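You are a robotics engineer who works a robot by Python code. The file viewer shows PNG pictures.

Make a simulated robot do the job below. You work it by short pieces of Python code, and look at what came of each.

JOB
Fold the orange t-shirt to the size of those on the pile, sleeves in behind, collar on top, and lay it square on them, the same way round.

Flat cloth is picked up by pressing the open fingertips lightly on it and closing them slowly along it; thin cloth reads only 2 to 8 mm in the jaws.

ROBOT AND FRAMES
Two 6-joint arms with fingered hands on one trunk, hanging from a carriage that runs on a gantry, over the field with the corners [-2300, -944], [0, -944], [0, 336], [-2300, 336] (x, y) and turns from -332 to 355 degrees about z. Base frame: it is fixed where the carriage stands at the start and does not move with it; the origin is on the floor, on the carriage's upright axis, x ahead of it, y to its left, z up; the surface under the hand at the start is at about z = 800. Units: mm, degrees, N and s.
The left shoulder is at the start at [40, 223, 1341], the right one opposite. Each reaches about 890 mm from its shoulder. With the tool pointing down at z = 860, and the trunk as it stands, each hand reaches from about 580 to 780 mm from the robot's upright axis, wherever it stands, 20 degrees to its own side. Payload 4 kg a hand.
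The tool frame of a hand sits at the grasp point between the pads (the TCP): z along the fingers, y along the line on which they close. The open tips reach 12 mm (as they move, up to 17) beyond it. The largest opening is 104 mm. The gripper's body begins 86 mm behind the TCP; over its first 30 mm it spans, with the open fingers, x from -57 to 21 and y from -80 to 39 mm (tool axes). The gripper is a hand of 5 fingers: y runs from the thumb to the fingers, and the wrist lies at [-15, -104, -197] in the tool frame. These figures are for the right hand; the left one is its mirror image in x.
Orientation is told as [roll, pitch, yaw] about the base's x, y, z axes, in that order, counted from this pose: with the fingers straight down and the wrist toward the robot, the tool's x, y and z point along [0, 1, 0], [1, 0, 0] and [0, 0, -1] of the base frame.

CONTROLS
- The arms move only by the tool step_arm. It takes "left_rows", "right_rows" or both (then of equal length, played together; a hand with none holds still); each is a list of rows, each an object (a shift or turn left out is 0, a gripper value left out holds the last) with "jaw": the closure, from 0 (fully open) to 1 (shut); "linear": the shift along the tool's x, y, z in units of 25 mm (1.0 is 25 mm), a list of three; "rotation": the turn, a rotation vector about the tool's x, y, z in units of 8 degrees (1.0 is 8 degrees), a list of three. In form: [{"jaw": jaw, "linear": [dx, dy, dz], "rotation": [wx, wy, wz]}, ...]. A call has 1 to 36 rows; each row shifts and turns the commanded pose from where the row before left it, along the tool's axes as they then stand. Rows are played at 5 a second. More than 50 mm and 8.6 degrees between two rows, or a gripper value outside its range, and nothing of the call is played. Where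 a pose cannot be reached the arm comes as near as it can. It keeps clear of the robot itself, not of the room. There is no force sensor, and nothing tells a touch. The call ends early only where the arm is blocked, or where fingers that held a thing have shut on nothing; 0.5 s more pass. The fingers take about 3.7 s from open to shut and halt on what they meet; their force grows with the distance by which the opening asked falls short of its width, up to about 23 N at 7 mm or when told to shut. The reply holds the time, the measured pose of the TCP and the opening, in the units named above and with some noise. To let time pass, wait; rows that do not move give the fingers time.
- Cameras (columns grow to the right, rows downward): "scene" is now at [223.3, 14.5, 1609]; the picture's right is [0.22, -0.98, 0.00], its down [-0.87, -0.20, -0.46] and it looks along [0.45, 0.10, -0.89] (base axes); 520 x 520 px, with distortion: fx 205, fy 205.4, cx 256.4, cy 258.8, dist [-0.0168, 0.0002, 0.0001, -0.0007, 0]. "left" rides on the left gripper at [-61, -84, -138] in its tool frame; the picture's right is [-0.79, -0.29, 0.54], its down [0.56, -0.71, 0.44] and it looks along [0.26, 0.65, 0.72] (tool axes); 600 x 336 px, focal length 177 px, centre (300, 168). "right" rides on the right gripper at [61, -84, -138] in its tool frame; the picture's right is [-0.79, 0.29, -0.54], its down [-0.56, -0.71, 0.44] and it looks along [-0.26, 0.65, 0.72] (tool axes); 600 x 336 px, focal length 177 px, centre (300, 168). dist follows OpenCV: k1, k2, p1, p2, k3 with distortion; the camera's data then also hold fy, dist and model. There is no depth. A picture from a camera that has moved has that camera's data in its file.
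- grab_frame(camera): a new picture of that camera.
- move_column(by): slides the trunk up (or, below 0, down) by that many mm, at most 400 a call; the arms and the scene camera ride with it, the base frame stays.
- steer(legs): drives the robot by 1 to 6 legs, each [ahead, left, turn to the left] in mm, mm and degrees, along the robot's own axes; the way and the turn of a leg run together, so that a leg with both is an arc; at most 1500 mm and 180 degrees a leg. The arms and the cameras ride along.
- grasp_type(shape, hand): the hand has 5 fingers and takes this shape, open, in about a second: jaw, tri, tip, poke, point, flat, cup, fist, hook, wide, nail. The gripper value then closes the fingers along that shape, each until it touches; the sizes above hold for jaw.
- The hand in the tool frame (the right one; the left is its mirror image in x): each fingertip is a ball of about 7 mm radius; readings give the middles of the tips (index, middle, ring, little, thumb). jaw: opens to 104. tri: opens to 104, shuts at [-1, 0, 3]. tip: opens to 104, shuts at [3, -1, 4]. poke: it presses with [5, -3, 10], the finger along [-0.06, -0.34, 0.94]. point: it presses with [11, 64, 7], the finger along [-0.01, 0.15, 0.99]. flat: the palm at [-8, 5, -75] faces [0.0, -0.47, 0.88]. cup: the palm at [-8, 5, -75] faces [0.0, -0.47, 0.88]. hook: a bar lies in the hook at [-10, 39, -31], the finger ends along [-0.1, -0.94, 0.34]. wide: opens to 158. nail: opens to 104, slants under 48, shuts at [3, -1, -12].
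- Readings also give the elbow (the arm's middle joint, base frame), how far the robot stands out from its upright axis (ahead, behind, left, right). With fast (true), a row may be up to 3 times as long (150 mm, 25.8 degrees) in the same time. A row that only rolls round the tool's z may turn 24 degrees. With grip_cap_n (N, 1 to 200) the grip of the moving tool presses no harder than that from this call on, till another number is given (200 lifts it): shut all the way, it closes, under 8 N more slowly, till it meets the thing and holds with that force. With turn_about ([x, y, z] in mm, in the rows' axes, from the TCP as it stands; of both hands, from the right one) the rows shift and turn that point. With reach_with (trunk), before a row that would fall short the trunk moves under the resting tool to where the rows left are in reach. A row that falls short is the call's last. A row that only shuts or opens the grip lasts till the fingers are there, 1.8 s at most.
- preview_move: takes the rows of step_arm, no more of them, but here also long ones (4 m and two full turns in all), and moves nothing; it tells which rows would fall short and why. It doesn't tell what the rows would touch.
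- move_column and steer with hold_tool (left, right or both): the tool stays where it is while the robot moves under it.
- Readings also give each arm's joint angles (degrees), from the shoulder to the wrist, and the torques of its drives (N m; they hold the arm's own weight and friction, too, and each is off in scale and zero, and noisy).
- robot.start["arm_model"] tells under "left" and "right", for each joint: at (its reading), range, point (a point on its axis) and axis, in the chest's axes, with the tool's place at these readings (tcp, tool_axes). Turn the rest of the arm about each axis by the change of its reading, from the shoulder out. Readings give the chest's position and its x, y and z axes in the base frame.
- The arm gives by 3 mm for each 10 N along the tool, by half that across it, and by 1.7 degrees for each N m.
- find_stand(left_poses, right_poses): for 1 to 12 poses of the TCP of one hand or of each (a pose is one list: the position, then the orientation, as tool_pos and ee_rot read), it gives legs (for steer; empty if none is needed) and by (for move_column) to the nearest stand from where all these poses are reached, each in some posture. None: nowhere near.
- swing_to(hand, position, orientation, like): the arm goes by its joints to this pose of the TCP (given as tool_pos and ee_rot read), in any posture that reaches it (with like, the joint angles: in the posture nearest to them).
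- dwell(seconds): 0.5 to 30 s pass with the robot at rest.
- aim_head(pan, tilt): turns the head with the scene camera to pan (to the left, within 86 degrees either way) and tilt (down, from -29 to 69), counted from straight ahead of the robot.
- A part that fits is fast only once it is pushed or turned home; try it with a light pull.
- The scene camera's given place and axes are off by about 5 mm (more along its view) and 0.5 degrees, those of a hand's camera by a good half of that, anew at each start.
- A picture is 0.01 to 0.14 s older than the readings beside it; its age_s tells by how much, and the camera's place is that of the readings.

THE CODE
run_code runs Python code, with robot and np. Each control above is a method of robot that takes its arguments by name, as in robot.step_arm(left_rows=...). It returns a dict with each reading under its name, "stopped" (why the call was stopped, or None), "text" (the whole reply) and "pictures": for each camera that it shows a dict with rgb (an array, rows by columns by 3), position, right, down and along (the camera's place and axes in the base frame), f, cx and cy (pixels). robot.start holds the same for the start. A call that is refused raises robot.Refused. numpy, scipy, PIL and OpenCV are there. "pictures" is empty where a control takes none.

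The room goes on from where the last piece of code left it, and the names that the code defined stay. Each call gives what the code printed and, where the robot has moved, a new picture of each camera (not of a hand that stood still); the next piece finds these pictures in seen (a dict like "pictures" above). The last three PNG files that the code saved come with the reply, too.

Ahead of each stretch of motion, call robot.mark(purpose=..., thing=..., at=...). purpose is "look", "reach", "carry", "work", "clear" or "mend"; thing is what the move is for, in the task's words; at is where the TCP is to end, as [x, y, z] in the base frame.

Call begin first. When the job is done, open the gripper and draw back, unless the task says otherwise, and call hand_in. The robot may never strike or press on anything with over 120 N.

Request:
begin()

```text
The code runs in /workdir/runs/start0.
clock: 0.0
left_tool_pos: [557.6, 275.8, 1091.3]
left_ee_rot: [-0.1, 0.0, 0.0]
left_gripper_width: 103.6
left_shape: jaw
left_fingertips: [[-11.0, 57.9, 3.4], [9.9, 59.1, 4.3], [30.7, 58.5, 0.7], [55.2, 55.5, -17.4], [0.7, -58.8, 1.7]]
left_joint angles: [30.8, 1.2, 0.0, 112.0, 1.3, -105.8, 0.5]
left_joint torques: [15.88, 0.06, 0.66, 6.33, -0.43, 1.03, -0.05]
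left_elbow: [242.0, 230.0, 1061.0]
right_tool_pos: [502.7, -203.7, 1122.7]
right_ee_rot: [0.0, 0.1, 0.0]
right_gripper_width: 103.6
right_shape: jaw
right_fingertips: [[11.2, 58.1, 2.8], [-10.1, 58.4, 4.2], [-31.0, 58.9, -0.2], [-55.6, 55.3, -17.4], [-0.7, -58.5, 2.4]]
right_joint angles: [30.6, 16.1, 0.0, 121.8, -162.4, 114.2, -170.8]
right_joint torques: [13.41, 2.46, 0.21, 3.7, 0.28, -0.88, 0.05]
right_elbow: [234.0, -318.0, 1071.0]
trunk travel left (down, up): [-514.0, 286.0]
robot x, y, heading: [2.9, -1.5, -0.2]
stands out: [630.0, 90.0, 340.0, 380.0]
chest position: [-0.3, -0.0, 1340.5]
chest axes: [[1.0, 0.0, 0.0], [0.0, 1.0, 0.0], [0.0, 0.0, 1.0]]
head pan, tilt: [12.8, 62.6]
at 0 s; pictures: scene, right, left
```

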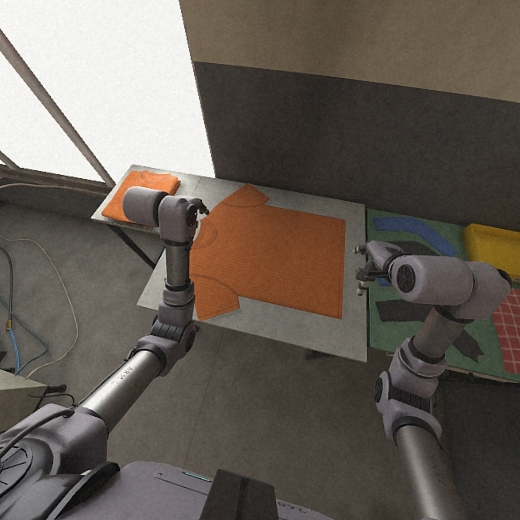

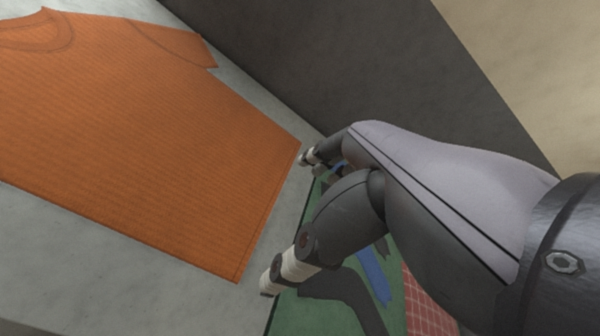

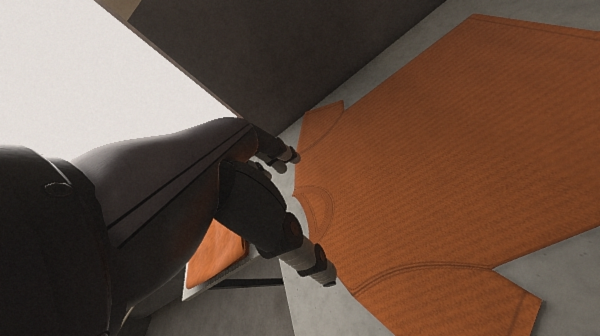

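```python
import cv2, json
from PIL import Image
s=robot.start
print(s.keys())
for k,v in s['pictures'].items():
    print(k,{a:(b if a!='rgb' else b.shape) for a,b in v.items()})
print(json.dumps(s['arm_model'],default=str))
im=s['pictures']['scene']['rgb']
Image.fromarray(im[130:390,70:400]).resize((1320,1040),Image.LANCZOS).save('a.png')
Image.fromarray(s['pictures']['left']['rgb']).resize((1500,840),Image.LANCZOS).save('b.png')
Image.fromarray(s['pictures']['right']['rgb']).resize((1500,840),Image.LANCZOS).save('c.png')
```

```text
dict_keys(['stopped', 'text', 'clock', 'left_tool_pos', 'left_ee_rot', 'left_gripper_width', 'left_shape', 'left_fingertips', 'left_joint angles', 'left_joint torques', 'left_elbow', 'right_tool_pos', 'right_ee_rot', 'right_gripper_width', 'right_shape', 'right_fingertips', 'right_joint angles', 'right_joint torques', 'right_elbow', 'trunk travel left (down, up)', 'robot x, y, heading', 'stands out', 'chest position', 'chest axes', 'head pan, tilt', 'pictures', 'arm_model'])
scene {'position': array([ 223.3,   14.5, 1609. ]), 'right': array([ 0.2217, -0.9751,  0.    ]), 'down': array([-0.8656, -0.1968, -0.4605]), 'along': array([ 0.4491,  0.1021, -0.8876]), 'f': 205.0, 'cx': 256.4, 'cy': 258.8, 'fy': 205.4, 'dist': array([-0.0168,  0.0002,  0.0001, -0.0007,  0.    ]), 'model': 'radial', 'age_s': 0.019, 'rgb': (520, 520, 3)}
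right {'position': array([ 418.7, -142.9, 1260. ]), 'right': array([ 0.2906, -0.7884,  0.5422]), 'down': array([-0.7059, -0.5592, -0.4348]), 'along': array([ 0.6459, -0.2563, -0.719 ]), 'f': 177.2, 'cx': 300.0, 'cy': 168.0, 'age_s': 0.017, 'rgb': (336, 600, 3)}
left {'position': array([ 474.1,  214.7, 1228.8]), 'right': array([-0.2877, -0.7894, -0.5423]), 'down': array([-0.7065,  0.5573, -0.4362]), 'along': array([ 0.6466,  0.2577, -0.7181]), 'f': 177.2, 'cx': 300.0, 'cy': 168.0, 'age_s': 0.029, 'rgb': (336, 600, 3)}
{"left": {"at": [30.83, 1.22, 0.0, 111.99, 1.32, -105.84, 0.53], "range": [[-66.0, 170.0], [-23.0, 147.0], [0.0, 0.0], [2.0, 144.0], [-164.0, 164.0], [-115.0, 115.0], [-172.0, 172.0]], "point": [[40.0, 152.4, 0.0], [40.0, 223.0, 0.0], [92.9, 225.2, -88.6], [242.3, 230.3, -279.9], [326.1, 230.1, -219.5], [453.6, 291.0, -51.9], [486.6, 291.0, -95.8]], "axis": [[0.0, -1.0, 0.0], [0.8587, 0.0, 0.5124], [0.0, 0.0, 0.0], [0.0109, -0.9998, -0.0183], [-0.6044, 0.008, -0.7966], [-0.0074, -1.0, -0.0044], [-0.6014, 0.001, 0.799]], "slides": [false, false, false, false, false, false, false], "tcp": [557.9, 275.8, -249.2], "tool_axes": [[0.0, 1.0, -0.0012], [1.0, -0.0001, -0.0006], [-0.0006, -0.0012, -1.0]]}, "right": {"at": [30.56, 16.1, 0.0, 121.82, -162.44, 114.21, -170.82], "range": [[-66.0, 170.0], [-23.0, 147.0], [0.0, 0.0], [2.0, 144.0], [-164.0, 164.0], [-115.0, 115.0], [-172.0, 172.0]], "point": [[40.0, -152.3, 0.0], [40.0, -223.0, 0.0], [90.4, -251.6, -85.4], [234.2, -318.4, -269.3], [307.3, -311.1, -196.6], [398.9, -218.6, -20.3], [431.9, -218.6, -64.3]], "axis": [[0.0, -1.0, 0.0], [-0.8611, 0.0, -0.5085], [0.0, 0.0, 0.0], [-0.141, -0.9608, 0.2387], [0.4741, 0.1462, 0.8682], [-0.1278, 0.9871, -0.0964], [0.6001, -0.0005, -0.8]], "slides": [false, false, false,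 false, false, false, false], "tcp": [502.9, -203.7, -217.8], "tool_axes": [[-0.0002, 1.0, -0.0007], [1.0, 0.0002, -0.0022], [-0.0022, -0.0007, -1.0]]}}
at 0 s; pictures: a.png, b.png, c.png
```

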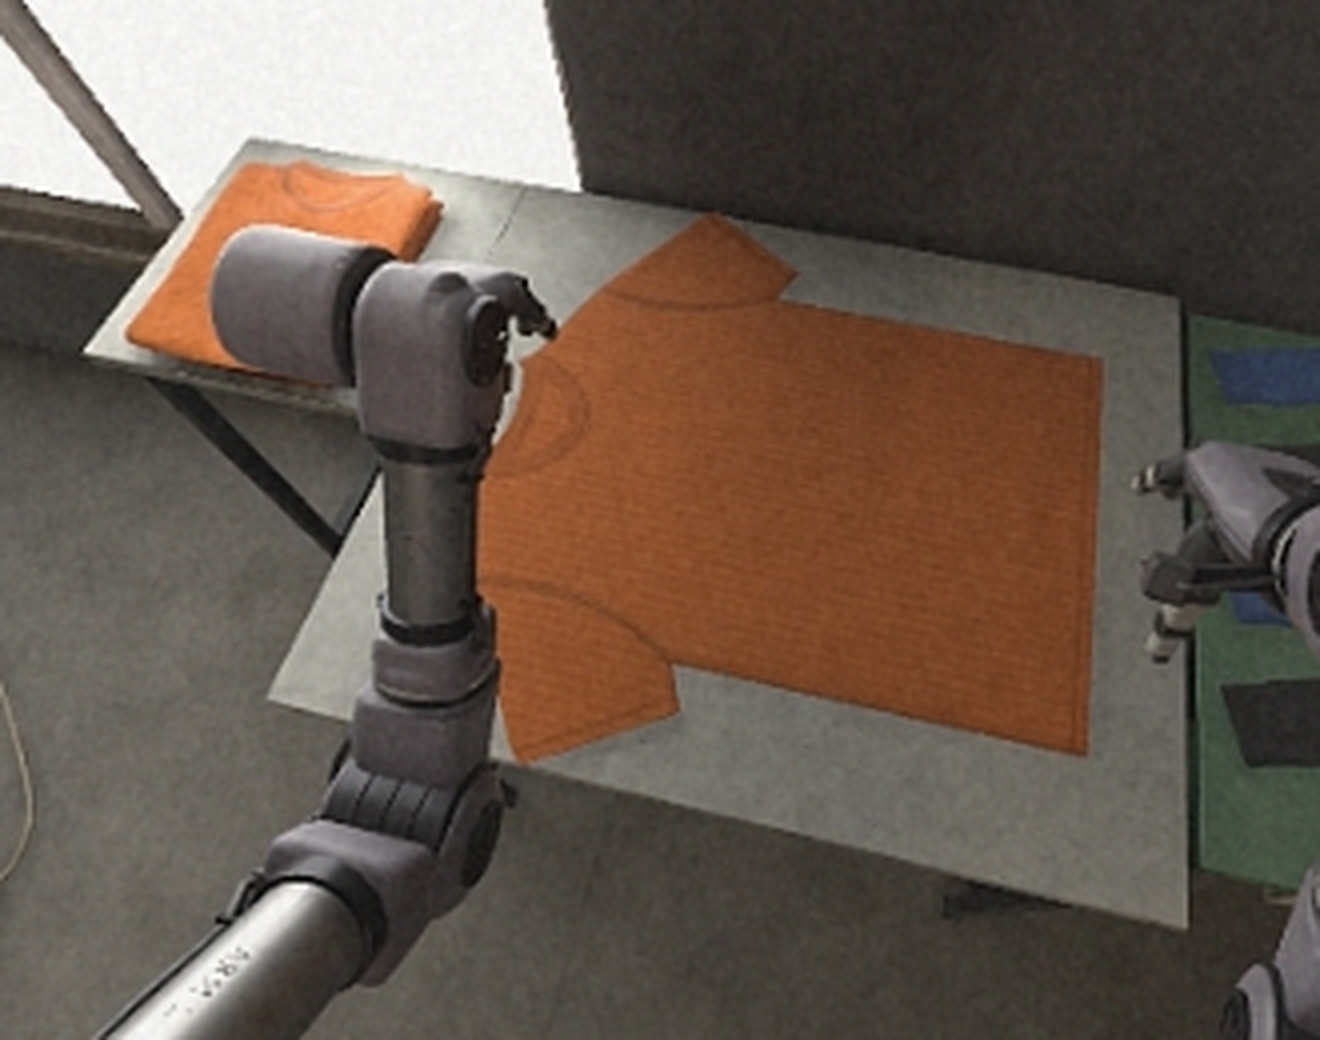

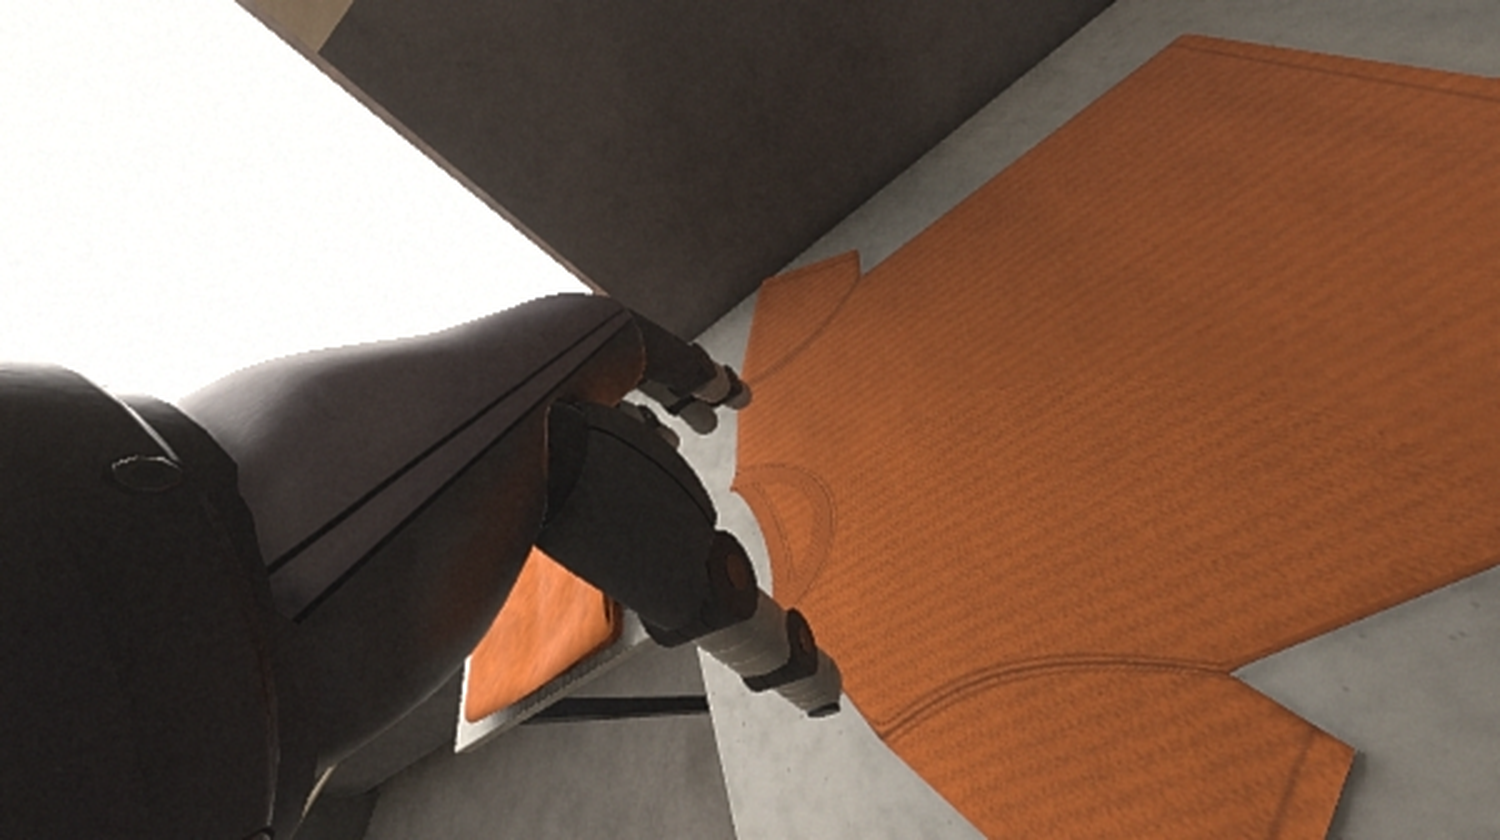

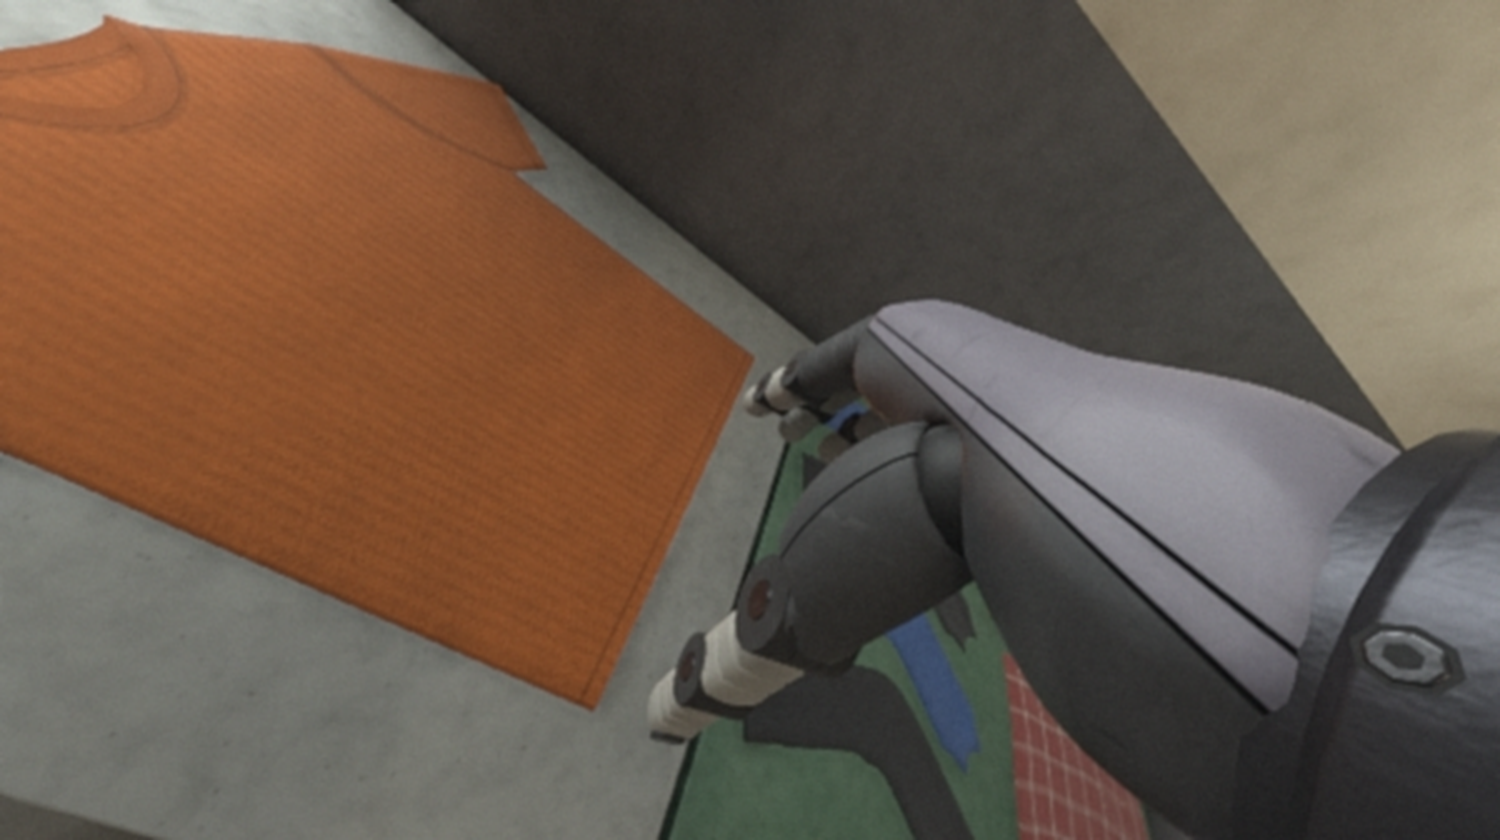

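```python
def proj(c,P):
    P=np.asarray(P,float); d=P-np.asarray(c['position'])
    x=d@np.asarray(c['right']); y=d@np.asarray(c['down']); z=d@np.asarray(c['along'])
    z=np.where(z<1,1e-3,z)
    x=x/z;y=y/z
    if 'dist' in c:
        k1,k2,p1,p2,k3=c['dist']; r2=x*x+y*y
        f=1+k1*r2+k2*r2*r2+k3*r2**3
        x,y=x*f+2*p1*x*y+p2*(r2+2*x*x), y*f+p1*(r2+2*y*y)+2*p2*x*y
    return np.stack([c['cx']+c['f']*x, c['cy']+c.get('fy',c['f'])*y],-1)
def ray(c,uv):
    uv=np.asarray(uv,float)
    x=(uv[0]-c['cx'])/c['f']; y=(uv[1]-c['cy'])/c.get('fy',c['f'])
    if 'dist' in c:
        K=np.array([[c['f'],0,c['cx']],[0,c['fy'],c['cy']],[0,0,1]])
        x,y=cv2.undistortPoints(uv.reshape(1,1,2),K,np.asarray(c['dist'])).ravel()
    d=x*np.asarray(c['right'])+y*np.asarray(c['down'])+np.asarray(c['along'])
    return np.asarray(c['position'],float), d/np.linalg.norm(d)
def back(c,uv,z=800):
    o,d=ray(c,uv); return o+d*(z-o[2])/d[2]
def tri(obs):
    A=np.zeros((3,3));b=np.zeros(3)
    for c,uv in obs:
        o,d=ray(c,uv); M=np.eye(3)-np.outer(d,d); A+=M;b+=M@o
    P=np.linalg.solve(A,b)
    return P,[np.round(proj(c,P)-np.array(uv),1) for c,uv in obs]
def ortho(c,z=800,xr=(300,1100),yr=(-350,1050),s=1.0,grid=100,name=None):
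    # picture: up=+x, left=+y
    xs=np.arange(xr[1],xr[0],-1/s); ys=np.arange(yr[1],yr[0],-1/s)
    X,Y=np.meshgrid(xs,ys,indexing='ij')
    uv=proj(c,np.stack([X,Y,np.full_like(X,z)],-1)).astype(np.float32)
    out=cv2.remap(c['rgb'],uv[...,0],uv[...,1],cv2.INTER_CUBIC)
    out=np.ascontiguousarray(out)
    if grid:
        ov=out.copy()
        for x in range(int(np.ceil(xr[0]/grid)*grid),xr[1]+1,grid):
            r=int((xr[1]-x)*s); cv2.line(ov,(0,r),(out.shape[1],r),(0,255,255),1); cv2.putText(out,str(x),(2,r-2),0,0.45,(0,255,255),1);cv2.putText(ov,str(x),(2,r-2),0,0.45,(0,255,255),1)
        for y in range(int(np.ceil(yr[0]/grid)*grid),yr[1]+1,grid):
            q=int((yr[1]-y)*s); cv2.line(ov,(q,0),(q,out.shape[0]),(0,255,255),1); cv2.putText(out,str(y),(q+2,12),0,0.45,(0,255,255),1);cv2.putText(ov,str(y),(q+2,12),0,0.45,(0,255,255),1)
        out=cv2.addWeighted(out,0.7,ov,0.3,0)
    if name: Image.fromarray(out).save(name)
    return out
P0=robot.start['pictures']
ortho(P0['scene'],name='a.png');ortho(P0['left'],name='b.png');ortho(P0['right'],name='c.png')
```

```text
at 0 s; pictures: a.png, b.png, c.png
```

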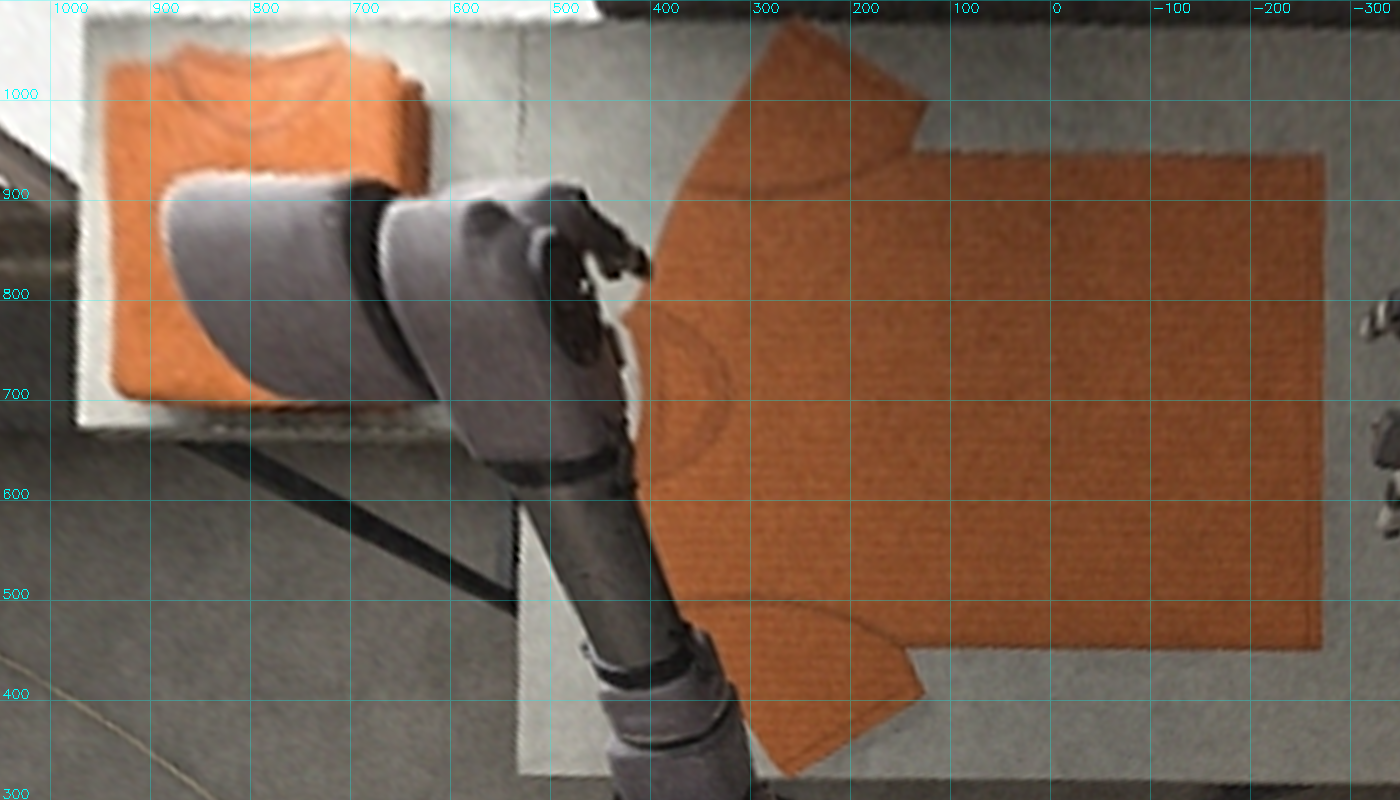

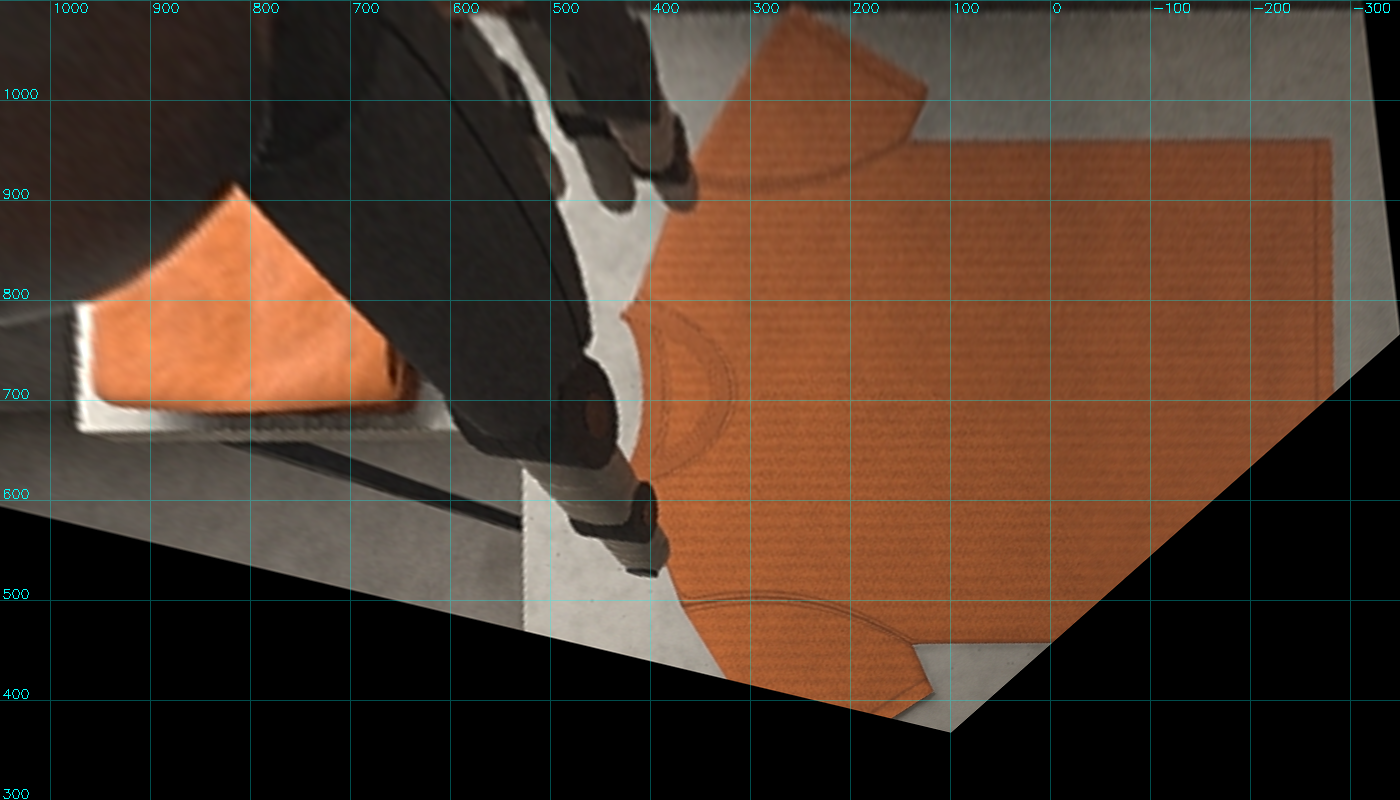

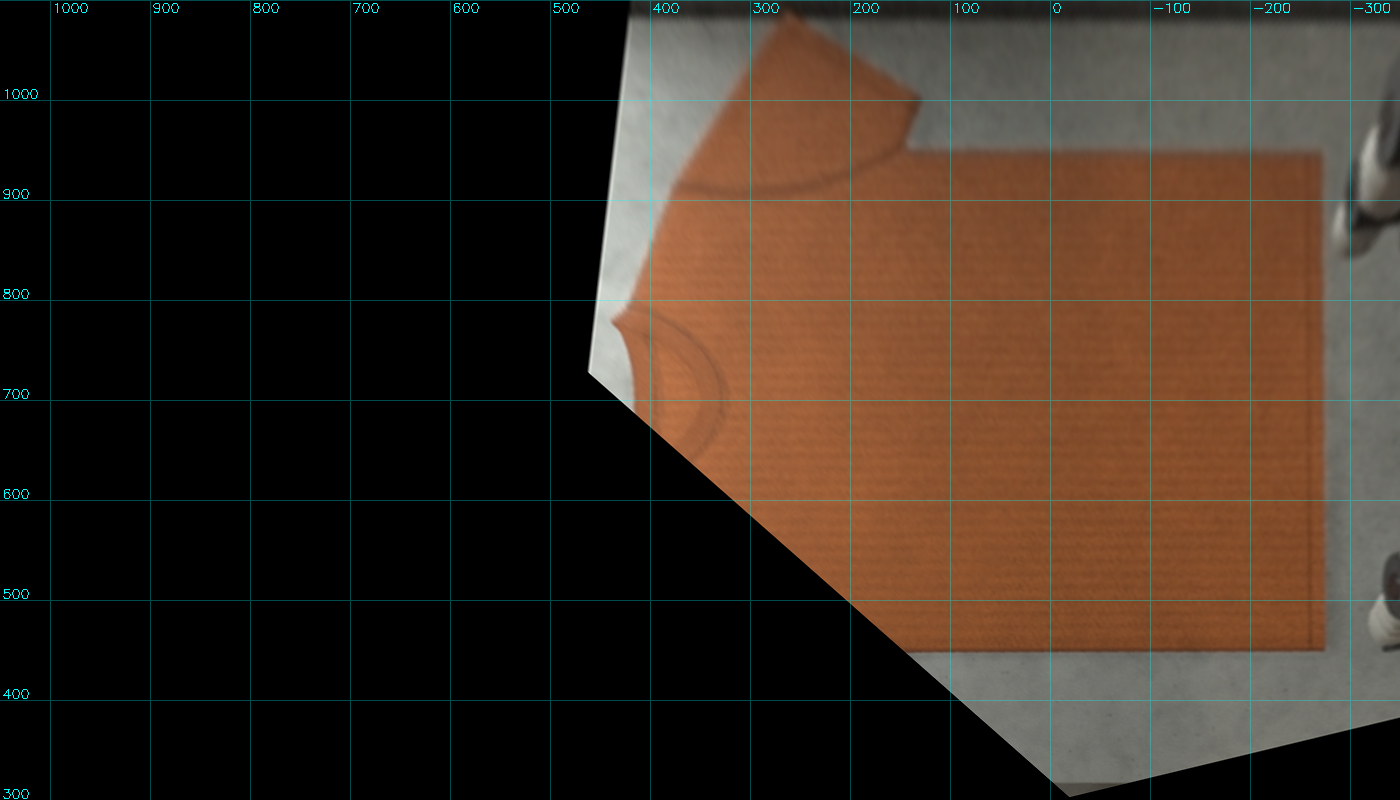

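```python
import time
from scipy.spatial.transform import Rotation as Ro
from scipy.optimize import least_squares
AM=robot.start['arm_model']
R0=np.array([[0,1,0],[1,0,0],[0,0,-1.]]).T
def rpy2R(r): return Ro.from_euler('xyz',r,degrees=True).as_matrix()@R0
def R2rpy(R): return Ro.from_matrix(R@R0.T).as_euler('xyz',degrees=True)
def rod(a,t):
    K=np.array([[0,-a[2],a[1]],[a[2],0,-a[0]],[-a[1],a[0],0]]); return np.eye(3)+np.sin(t)*K+(1-np.cos(t))*K@K
ACT=[0,1,3,4,5,6]
MD={h:dict(at=np.array(AM[h]['at']),rng=np.array(AM[h]['range']),pt=np.array(AM[h]['point']),ax=np.array([np.array(a)/max(np.linalg.norm(a),1e-9) for a in AM[h]['axis']]),tcp=np.array(AM[h]['tcp']),R=np.array(AM[h]['tool_axes']).T) for h in ('left','right')}
def fk(h,q,full=False):
    m=MD[h]; R=np.eye(3); t=np.zeros(3); pts=[];axs=[]
    for j in ACT:
        p=R@m['pt'][j]+t; a=R@m['ax'][j]; pts.append(p);axs.append(a)
        Rj=rod(a,np.radians(q[j]-m['at'][j])); R=Rj@R; t=Rj@(t-p)+p
    P=R@m['tcp']+t; Rt=R@m['R']
    return (P,Rt,np.array(pts),np.array(axs)) if full else (P,Rt)
def ik(h,P,R,q0,it=60):
    m=MD[h]; q=np.array(q0,float)
    for i in range(it):
        p,r,pts,axs=fk(h,q,True)
        e=np.r_[P-p,200*Ro.from_matrix(R@r.T).as_rotvec()]
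        if np.linalg.norm(e)<0.05: break
        J=np.vstack([np.cross(axs,p-pts).T,200*axs.T])
        dq=np.degrees(np.linalg.solve(J.T@J+25*np.eye(6),J.T@e))
        dq*=min(1,20/np.abs(dq).max())
        q[ACT]+=dq; q=np.clip(q,m['rng'][:,0],m['rng'][:,1])
    return q,np.linalg.norm(e)
def Rz(d): return rod(np.array([0,0,1.]),np.radians(d))
def ikw(h,P,R,base,q0=(30,5,0,90,0,-90,0)):
    # base=(x,y,heading,chest z)
    B=Rz(base[2]); o=np.array([base[0],base[1],base[3]])
    q,e=ik(h,B.T@(np.array(P,float)-o),B.T@R,q0)
    el=B@fk(h,q,True)[2][2]+o
    return q,e,el
np.set_printoptions(precision=1,suppress=True,linewidth=160)
for h in ('left','right'):
    print(h,fk(h,[0,0,0,0,0,0,0],True))
for zc in (1340,1250,1150,1050):
    print('chest',zc)
    for z in (805,1050):
      for x in (380,450,560,650,750,790):
        q,e,el=ikw('left',[x,305,z],rpy2R([0,0,0]),(0,0,0,zc)); print('  ',x,z,q,round(e,1),el)
```

```text
left (array([   4.6,  270.6, -873.3]), array([[ 0. ,  0.8, -0.6],
       [ 1. , -0. ,  0. ],
       [-0. , -0.6, -0.8]]), array([[  40. ,  152.4,    0. ],
       [  40. ,  223. ,    0. ],
       [  70.3,  223. , -344.1],
       [  40. ,  223. , -442.9],
       [  39.9,  285.6, -653. ],
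       [  39.9,  285.6, -707.9]]), array([[ 0., -1.,  0.],
       [ 1.,  0., -0.],
       [-0., -1., -0.],
       [ 0.,  0.,  1.],
       [-0., -1., -0.],
       [ 0.,  0.,  1.]]))
right (array([   4.8, -270.5, -873.4]), array([[ 0. ,  0.8, -0.6],
       [ 1. ,  0. ,  0. ],
       [ 0. , -0.6, -0.8]]), array([[  40. , -152.3,    0. ],
       [  40. , -223. ,    0. ],
       [  70.3, -223. , -344.1],
       [  40.1, -223. , -443. ],
       [  40.1, -285.6, -653. ],
       [  40.1, -285.6, -708. ]]), array([[ 0., -1.,  0.],
       [-1.,  0., -0.],
       [-0., -1., -0.],
       [ 0.,  0., -1.],
       [-0., -1., -0.],
       [ 0.,  0., -1.]]))
chest 1340
   380 805 [-18.2   7.8   0.  112.7   5.3 -57.4   3.6] 0.0 [ -37.6  270.  1006.7]
   450 805 [ -6.1   6.5   0.  102.5   5.5 -59.4   1.6] 0.0 [ 33.9 261.6 996.8]
   560 805 [ 12.9   4.7   0.   80.9   5.1 -56.8  -0.9] 0.0 [ 146.2  251.  1012.5]
   650 805 [ 31.1   3.6   0.   53.8   4.8 -48.   -2.9] 0.0 [ 243.4  244.5 1061.6]
   750 805 [ 56.1   2.7   0.   10.2   4.  -28.4  -4.1] 46.9 [ 342.2  238.9 1173.4]
   790 805 [ 57.4   2.4   0.   10.    2.8 -28.5  -3. ] 79.8 [ 345.9  237.3 1180.2]
   380 1050 [  -2.8   21.9    0.   144.    17.2 -104.5   18.8] 20.3 [  54.8  351.1 1019.5]
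   450 1050 [  10.1   13.3    0.   133.4   12.3 -105.6    9.4] 0.0 [ 128.7  301.9 1015.6]
   560 1050 [ 25.8   7.4   0.  109.9   7.4 -98.6   2.6] 0.0 [ 215.9  267.4 1046. ]
   650 1050 [ 38.6   5.1   0.   87.2   5.1 -88.8  -0.2] 0.0 [ 277.7  253.4 1091.2]
   750 1050 [ 57.3   3.5   0.   51.1   3.5 -71.5  -2.3] 0.0 [ 345.3  244.1 1179.8]
   790 1050 [ 76.8   3.    0.   11.2   3.  -51.   -3.8] 0.2 [ 381.4  241.2 1290.7]
chest 1250
   380 805 [-16.9  11.3   0.  127.9   6.9 -73.6   7.2] 0.0 [-29.  290.3 918.3]
   450 805 [ -4.1   8.6   0.  117.    6.7 -75.7   4. ] 0.0 [ 45.9 274.5 908.5]
   560 805 [ 14.4   5.7   0.   95.4   5.5 -72.8   0.6] 0.0 [154.2 257.3 925.8]
   650 805 [ 30.2   4.2   0.   71.8   4.6 -65.   -1.4] 0.0 [238.6 248.2 968.5]
   750 805 [ 59.6   3.    0.   17.9   4.2 -40.4  -4.4] 2.2 [ 351.7  241.1 1102.2]
   790 805 [ 64.3   2.7   0.   10.    3.4 -36.4  -3.8] 44.2 [ 362.9  239.  1128.4]
   380 1050 [  10.8   36.3    0.   144.    36.5 -115.    36.6] 54.6 [121.7 426.7 983.3]
   450 1050 [  24.9   15.4    0.   137.5   18.1 -115.    13.6] 45.2 [207.3 314.1 961.8]
   560 1050 [  36.9    7.8    0.   112.5    8.4 -112.1    3.2] 0.0 [268.8 269.8 995.5]
   650 1050 [  47.6    5.2    0.    89.6    5.2 -100.2   -0. ] 0.0 [ 313.5  254.4 1041.3]
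   750 1050 [ 64.1   3.6   0.   54.5   3.2 -81.7  -2.1] 0.0 [ 362.1  244.6 1127.2]
   790 1050 [ 77.2   3.1   0.   27.    2.6 -67.2  -3. ] 0.0 [ 381.7  241.7 1203.1]
chest 1150
   380 805 [ -9.7  17.2   0.  141.3  11.7 -93.2  13.4] 0.0 [ 14.6 324.8 820.9]
   450 805 [  3.4  11.6   0.  128.9   9.7 -94.7   7.3] 0.0 [ 90.3 292.2 815.3]
   560 805 [ 20.5   6.9   0.  106.2   6.6 -89.7   1.9] 0.0 [188.2 264.3 840.7]
   650 805 [ 34.5   4.8   0.   83.5   4.9 -81.   -0.6] 0.0 [259.1 251.9 884.5]
   750 805 [ 55.1   3.4   0.   45.3   3.6 -63.4  -2.7] 0.0 [339.  243.3 978.2]
   790 805 [ 73.5   2.9   0.    8.1   3.3 -44.7  -4.1] 16.2 [ 378.1  240.6 1081.7]
   380 1050 [  34.    49.1    0.   144.    64.8 -115.    54.1] 54.1 [191.1 483.  980.1]
   450 1050 [  46.1   20.2    0.   139.7   35.5 -115.    26.6] 151.1 [293.6 341.7 947.7]
   560 1050 [  51.9    7.5    0.   110.3    8.8 -115.     3.2] 52.5 [327.3 267.7 963.5]
   650 1050 [  60.     5.     0.    86.9    4.9 -109.9   -0.3] 0.0 [ 352.1  253.3 1005. ]
   750 1050 [ 75.3   3.5   0.   50.6   2.8 -88.9  -2.2] 0.0 [ 379.9  244.  1092.2]
   790 1050 [ 92.9   3.    0.   12.2   1.8 -68.   -3.2] 0.8 [ 381.6  241.1 1197.7]
chest 1050
   380 805 [   3.9   27.4    0.   144.    24.7 -112.7   25.8] 43.5 [ 91.1 381.1 747.2]
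   450 805 [  16.9   14.4    0.   135.9   14.9 -114.5   11.3] 0.0 [166.  308.5 739.9]
   560 805 [  31.     7.7    0.   111.8    7.9 -105.6    3. ] 0.0 [241.7 269.1 773.3]
   650 805 [ 42.8   5.2   0.   88.9   5.2 -94.7  -0.1] 0.0 [295.1 254.1 819.2]
   750 805 [ 60.3   3.6   0.   53.7   3.4 -77.   -2.2] 0.0 [353.2 244.5 905.9]
   790 805 [ 74.3   3.1   0.   24.7   2.8 -62.   -3.2] 0.0 [379.  241.6 986.1]
   380 1050 [  64.6   44.3    0.   144.    90.2 -115.    65.9] 138.5 [275.3 463.5 971.7]
   450 1050 [  67.3   26.3    0.   134.    61.7 -115.    45.1] 203.8 [336.3 375.4 958.7]
   560 1050 [  68.8    6.5    0.   102.7    7.7 -115.     2. ] 101.6 [369.7 261.8 954.6]
   650 1050 [  74.4    4.5    0.    78.4    4.  -115.    -1. ] 4.3 [378.6 250.1 987. ]
   750 1050 [ 91.4   3.2   0.   35.4   1.9 -89.8  -2.6] 0.0 [ 382.7  242.3 1088.4]
   790 1050 [ 94.8   2.9   0.   25.9   1.5 -83.2  -2.8] 22.6 [ 380.   240.1 1108.8]
at 0 s; pictures: none, as the robot has not moved
```

```python
def fs(l=None,r=None):
    kw={}
    if l: kw['left_poses']=l
    if r: kw['right_poses']=r
    try:
        o=robot.find_stand(**kw); return o['text']
    except Exception as e: return 'ERR '+str(e)
print(fs(l=[[848,768,840,0,0,27]]))
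print(fs(l=[[1000,768,840,0,-55,24]]))
print(fs(l=[[960,870,840,0,-60,29]]))
print(fs(l=[[1010,906,840,0,-60,29]]))
print(fs(l=[[700,900,840,0,-50,25]],r=[[700,635,840,0,-50,35]]))
print(fs(l=[[790,900,840,0,-60,25]],r=[[790,635,840,0,-60,35]]))
print(fs(l=[[850,900,840,0,-60,25]],r=[[850,635,840,0,-60,35]]))
# averaged frames for less noise
def avg(cam,n=8):
    fr=[robot.grab_frame(camera=cam)['pictures'][cam] for i in range(n)]
    c=dict(fr[-1]); c['rgb']=np.mean([f['rgb'] for f in fr],0).round().astype(np.uint8); return c
A0={k:avg(k) for k in ('scene','left','right')}
a=ortho(A0['left'],xr=(580,830),yr=(280,460),s=3,grid=0); b=ortho(A0['right'],xr=(580,830),yr=(280,460),s=3,grid=0)
Image.fromarray(np.hstack([a,b])).save('a.png')
ortho(A0['scene'],z=831,xr=(640,1100),yr=(560,980),s=2,grid=50,name='b.png')
Image.fromarray(A0['scene']['rgb'][155:235,85:195]).resize((1100,800),Image.BICUBIC).save('c.png')
```

```text
legs: None
by: None
legs: None
by: None
legs: None
by: None
legs: None
by: None
legs: None
by: None
legs: None
by: None
legs: None
by: None
at 0 s; pictures: scene, a.png, b.png, c.png
```

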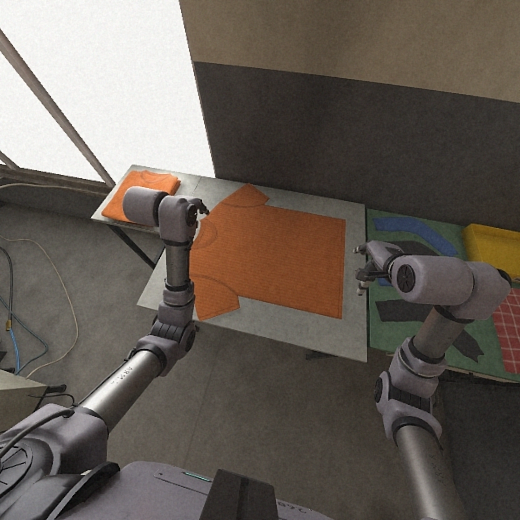

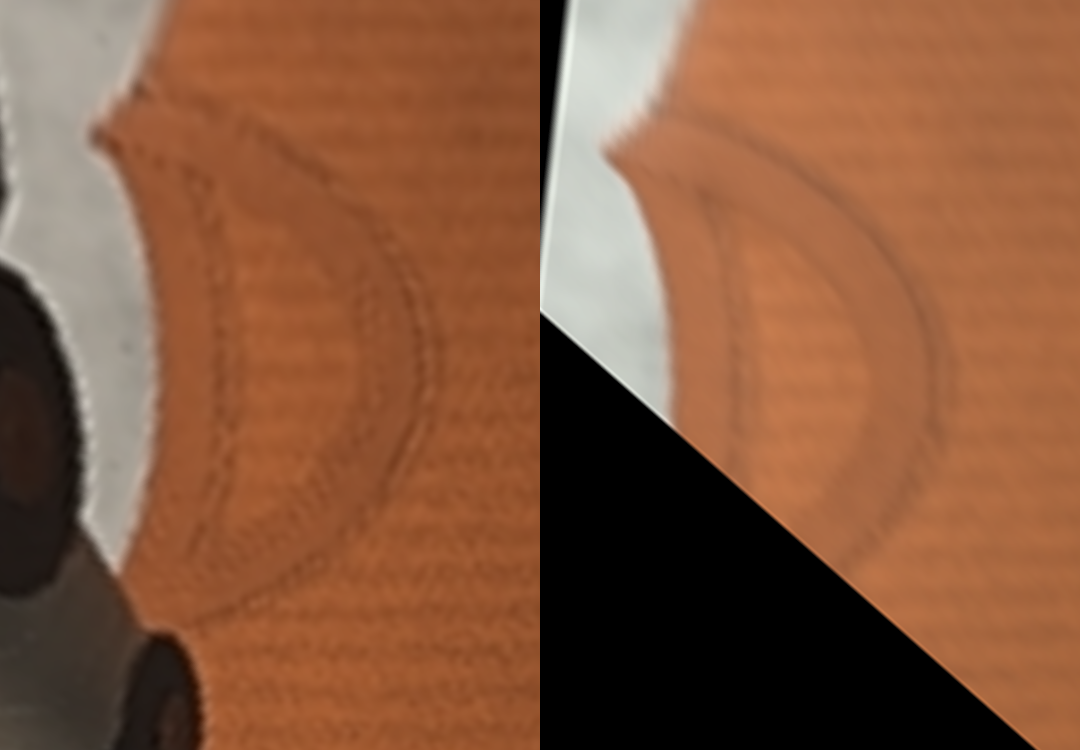

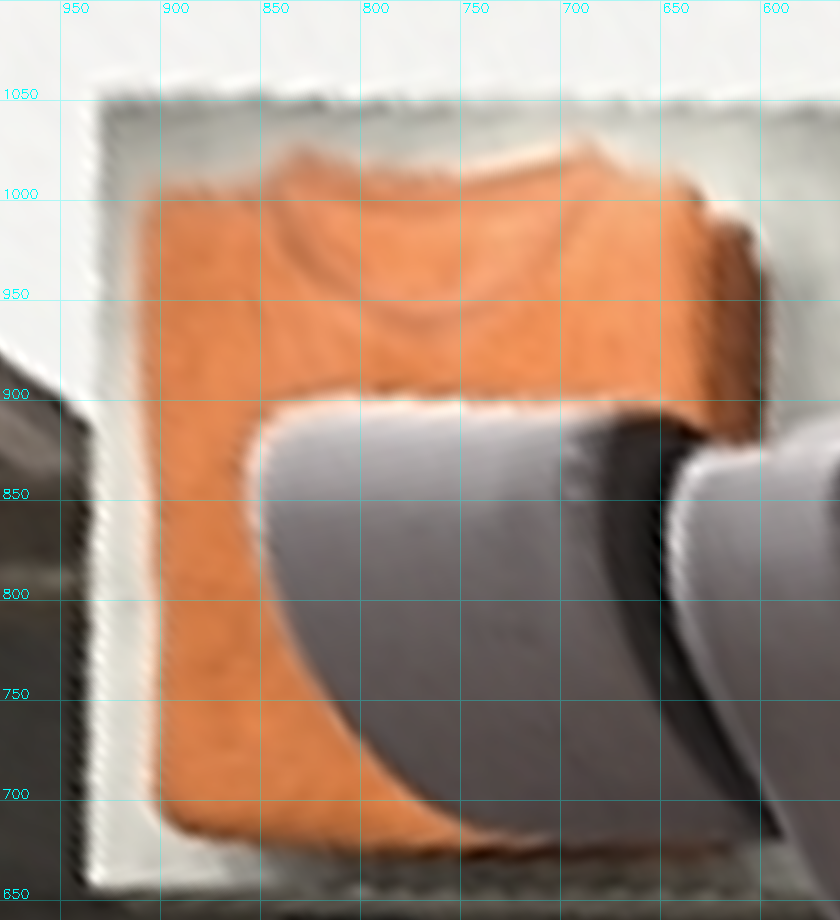

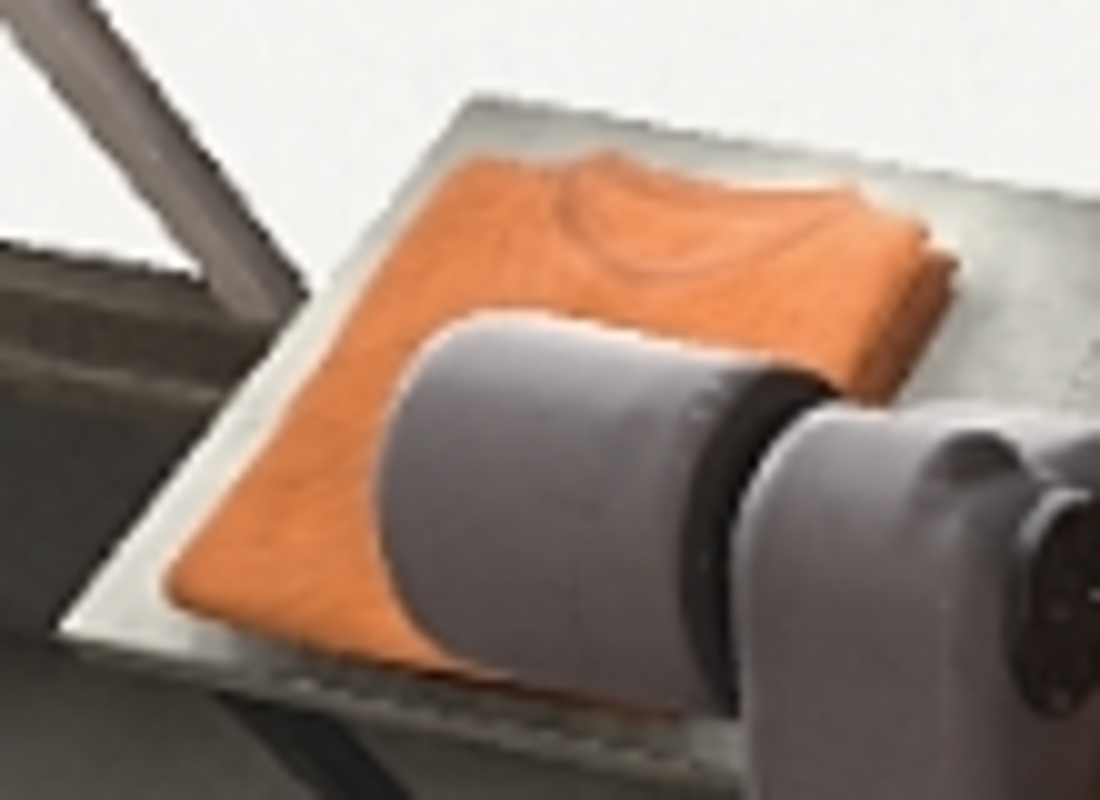

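```python
for p in ([650,300,810,0,0,0],[760,300,810,0,0,0],[800,300,810,0,0,0],[850,300,810,0,0,0],[900,300,810,0,0,0],[950,300,810,0,0,0],[700,640,840,0,0,25],[700,768,840,0,0,30],[700,900,840,0,0,35],[780,768,840,0,0,30],[848,768,840,0,-30,27],[848,768,840,0,-50,27],[848,768,900,0,-50,27],[900,768,900,0,-50,27],[950,768,900,0,-50,27]):
    print(p,'L',fs(l=[p]).replace('\n',' '),'| R',fs(r=[p]).replace('\n',' '))
```

```text
[650, 300, 810, 0, 0, 0] L legs: [] by: -200.0 | R legs: [[0.0, 150.0, 0.0], [0.0, 0.0, 30.0]] by: -200.0
[760, 300, 810, 0, 0, 0] L legs: [[0.0, 0.0, -30.0]] by: -300.0 | R legs: [[0.0, 75.0, 0.0], [0.0, 0.0, 60.0]] by: -300.0
[800, 300, 810, 0, 0, 0] L legs: [[0.0, 75.0, 0.0], [0.0, 0.0, -30.0]] by: -300.0 | R legs: [[0.0, 150.0, 0.0], [0.0, 0.0, 60.0]] by: -300.0
[850, 300, 810, 0, 0, 0] L legs: [[0.0, 332.8, 0.0], [0.0, 0.0, -60.0]] by: -300.0 | R legs: [[0.0, 225.0, 0.0], [0.0, 0.0, 60.0]] by: -300.0
[900, 300, 810, 0, 0, 0] L legs: [[0.0, 225.0, 0.0], [0.0, 0.0, -60.0]] by: -200.0 | R legs: [[0.0, 300.0, 0.0], [0.0, 0.0, 60.0]] by: -300.0
[950, 300, 810, 0, 0, 0] L legs: [[0.0, 225.0, 0.0], [0.0, 0.0, -60.0]] by: -300.0 | R legs: [[0.0, 332.8, 0.0], [0.0, 0.0, 60.0]] by: -300.0
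[700, 640, 840, 0, 0, 25] L legs: [[0.0, 225.0, 0.0], [0.0, 0.0, -15.0]] by: -300.0 | R legs: [[0.0, 332.8, 0.0], [0.0, 0.0, 60.0]] by: -200.0
[700, 768, 840, 0, 0, 30] L legs: [[0.0, 332.8, 0.0], [0.0, 0.0, -15.0]] by: -300.0 | R legs: [[0.0, 332.8, 0.0], [0.0, 0.0, 90.0]] by: -200.0
[700, 900, 840, 0, 0, 35] L legs: [[0.0, 332.8, 0.0], [0.0, 0.0, -15.0]] by: -300.0 | R legs: [[0.0, 332.8, 0.0], [0.0, 0.0, 90.0]] by: -300.0
[780, 768, 840, 0, 0, 30] L legs: [[0.0, 332.8, 0.0], [0.0, 0.0, -30.0]] by: -300.0 | R legs: [[0.0, 332.8, 0.0], [0.0, 0.0, 90.0]] by: -300.0
[848, 768, 840, 0, -30, 27] L legs: [[0.0, 332.8, 0.0], [0.0, 0.0, -30.0]] by: -400.0 | R legs: [[0.0, 300.0, 0.0], [0.0, 0.0, 90.0]] by: -400.0
[848, 768, 840, 0, -50, 27] L legs: [[0.0, 332.8, 0.0], [0.0, 0.0, -30.0]] by: -400.0 | R legs: [[0.0, 300.0, 0.0], [0.0, 0.0, 90.0]] by: -300.0
[848, 768, 900, 0, -50, 27] L legs: [[0.0, 332.8, 0.0], [0.0, 0.0, -30.0]] by: -300.0 | R legs: [[0.0, 300.0, 0.0], [0.0, 0.0, 90.0]] by: -300.0
[900, 768, 900, 0, -50, 27] L legs: [[0.0, 332.8, 0.0], [0.0, 0.0, -30.0]] by: -400.0 | R legs: [[0.0, 300.0, 0.0], [0.0, 0.0, 90.0]] by: -400.0
[950, 768, 900, 0, -50, 27] L legs: [[0.0, 332.8, 0.0], [0.0, 0.0, -30.0]] by: -400.0 | R legs: [[0.0, 332.8, 0.0], [0.0, 0.0, 90.0]] by: -400.0
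at 0 s; pictures: scene
```

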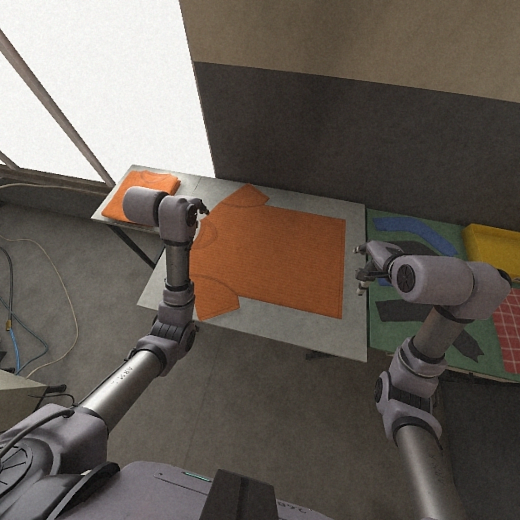

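```python
def orange(rgb):
    f=rgb.astype(float)+1e-3
    return (f[...,0]-f[...,2])/(f[...,0]+f[...,2])
def edge(c,p0,p1,z):
    t=np.linspace(0,1,int(np.linalg.norm(np.subtract(p1,p0))*4)); 
    P=np.outer(1-t,list(p0)+[z])+np.outer(t,list(p1)+[z])
    uv=proj(c,P).astype(np.float32)
    if uv.min()<0 or uv[:,0].max()>c['rgb'].shape[1]-1 or uv[:,1].max()>c['rgb'].shape[0]-1: return None
    f=c['rgb'].astype(np.float32); g=f[...,0]-f[...,2]
    v=cv2.remap(g,uv[None,:,0].copy(),uv[None,:,1].copy(),cv2.INTER_LINEAR)[0]
    n=len(v)//5; th=(v[:n].mean()+v[-n:].mean())/2
    i=np.argmax(v<th); return P[i,:2]
for z in (800,804,808):
    print('z',z)
    for k,c in A0.items():
        print(' ',k,'near',[edge(c,(475,y),(425,y),z) for y in (100,-50,-230)],'far',[edge(c,(925,y),(975,y),z) for y in (100,-230)],'hem',[edge(c,(x,-250),(x,-300),z) for x in (500,800,900)],'neck',edge(c,(715,390),(715,425),z),'sh',edge(c,(842,370),(842,410),z))
```

```text
z 800
  scene near [array([453.1, 100. ]), array([452.4, -50. ]), array([ 450.9, -230. ])] far [array([948.4, 100. ]), array([ 944.3, -230. ])] hem [array([ 500. , -271.6]), array([ 800. , -273.9]), array([ 900. , -274.4])] neck [715.  409.9] sh [842.  396.2]
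  left near [array([457.7, 100. ]), None, None] far [array([957.7, 100. ]), array([ 959.4, -230. ])] hem [None, array([ 800. , -282.7]), array([ 900. , -282.2])] neck [715.  407.9] sh [842.  398.7]
  right near [array([449.1, 100. ]), array([449.6, -50. ]), array([ 450.1, -230. ])] far [array([948.4, 100. ]), array([ 947.1, -230. ])] hem [array([ 500. , -274.9]), array([ 800. , -273.1]), array([ 900. , -271.9])] neck [715.  416.7] sh [842.  401.4]
z 804
  scene near [array([452.1, 100. ]), array([451.4, -50. ]), array([ 449.9, -230. ])] far [array([945.1, 100. ]), array([ 941.3, -230. ])] hem [array([ 500. , -270.4]), array([ 800. , -272.4]), array([ 900. , -273.1])] neck [715.  408.1] sh [842.  393.9]
  left near [array([457.9, 100. ]), None, None] far [array([953.4, 100. ]), array([ 955.2, -230. ])] hem [None, array([ 800. , -277.9]), array([ 900. , -277.6])] neck [715.  406.1] sh [842.  396.2]
  right near [array([448.9, 100. ]), array([449.1, -50. ]), array([ 449.9, -230. ])] far [array([944.1, 100. ]), array([ 943.1, -230. ])] hem [array([ 500. , -273.9]), array([ 800. , -272.1]), array([ 900. , -270.9])] neck [715.  412.2] sh [842.  397.4]
z 808
  scene near [array([451.1, 100. ]), array([450.4, -50. ]), array([ 448.6, -230. ])] far [array([942.1, 100. ]), array([ 938.8, -230. ])] hem [array([ 500. , -268.8]), array([ 800. , -270.9]), array([ 900. , -271.6])] neck [715.  406.4] sh [842.  391.6]
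  left near [array([458.2, 100. ]), None, None] far [array([949.4, 100. ]), array([ 950.4, -230. ])] hem [None, array([ 800. , -273.4]), array([ 900. , -272.9])] neck [715.  404.4] sh [842.  393.4]
  right near [array([448.6, 100. ]), array([448.9, -50. ]), array([ 449.6, -230. ])] far [array([940.3, 100. ]), array([ 939.6, -230. ])] hem [array([ 500. , -272.6]), array([ 800. , -270.9]), array([ 900. , -269.8])] neck [715.  407.4] sh [842.  392.1]
at 0 s; pictures: none, as the robot has not moved
```

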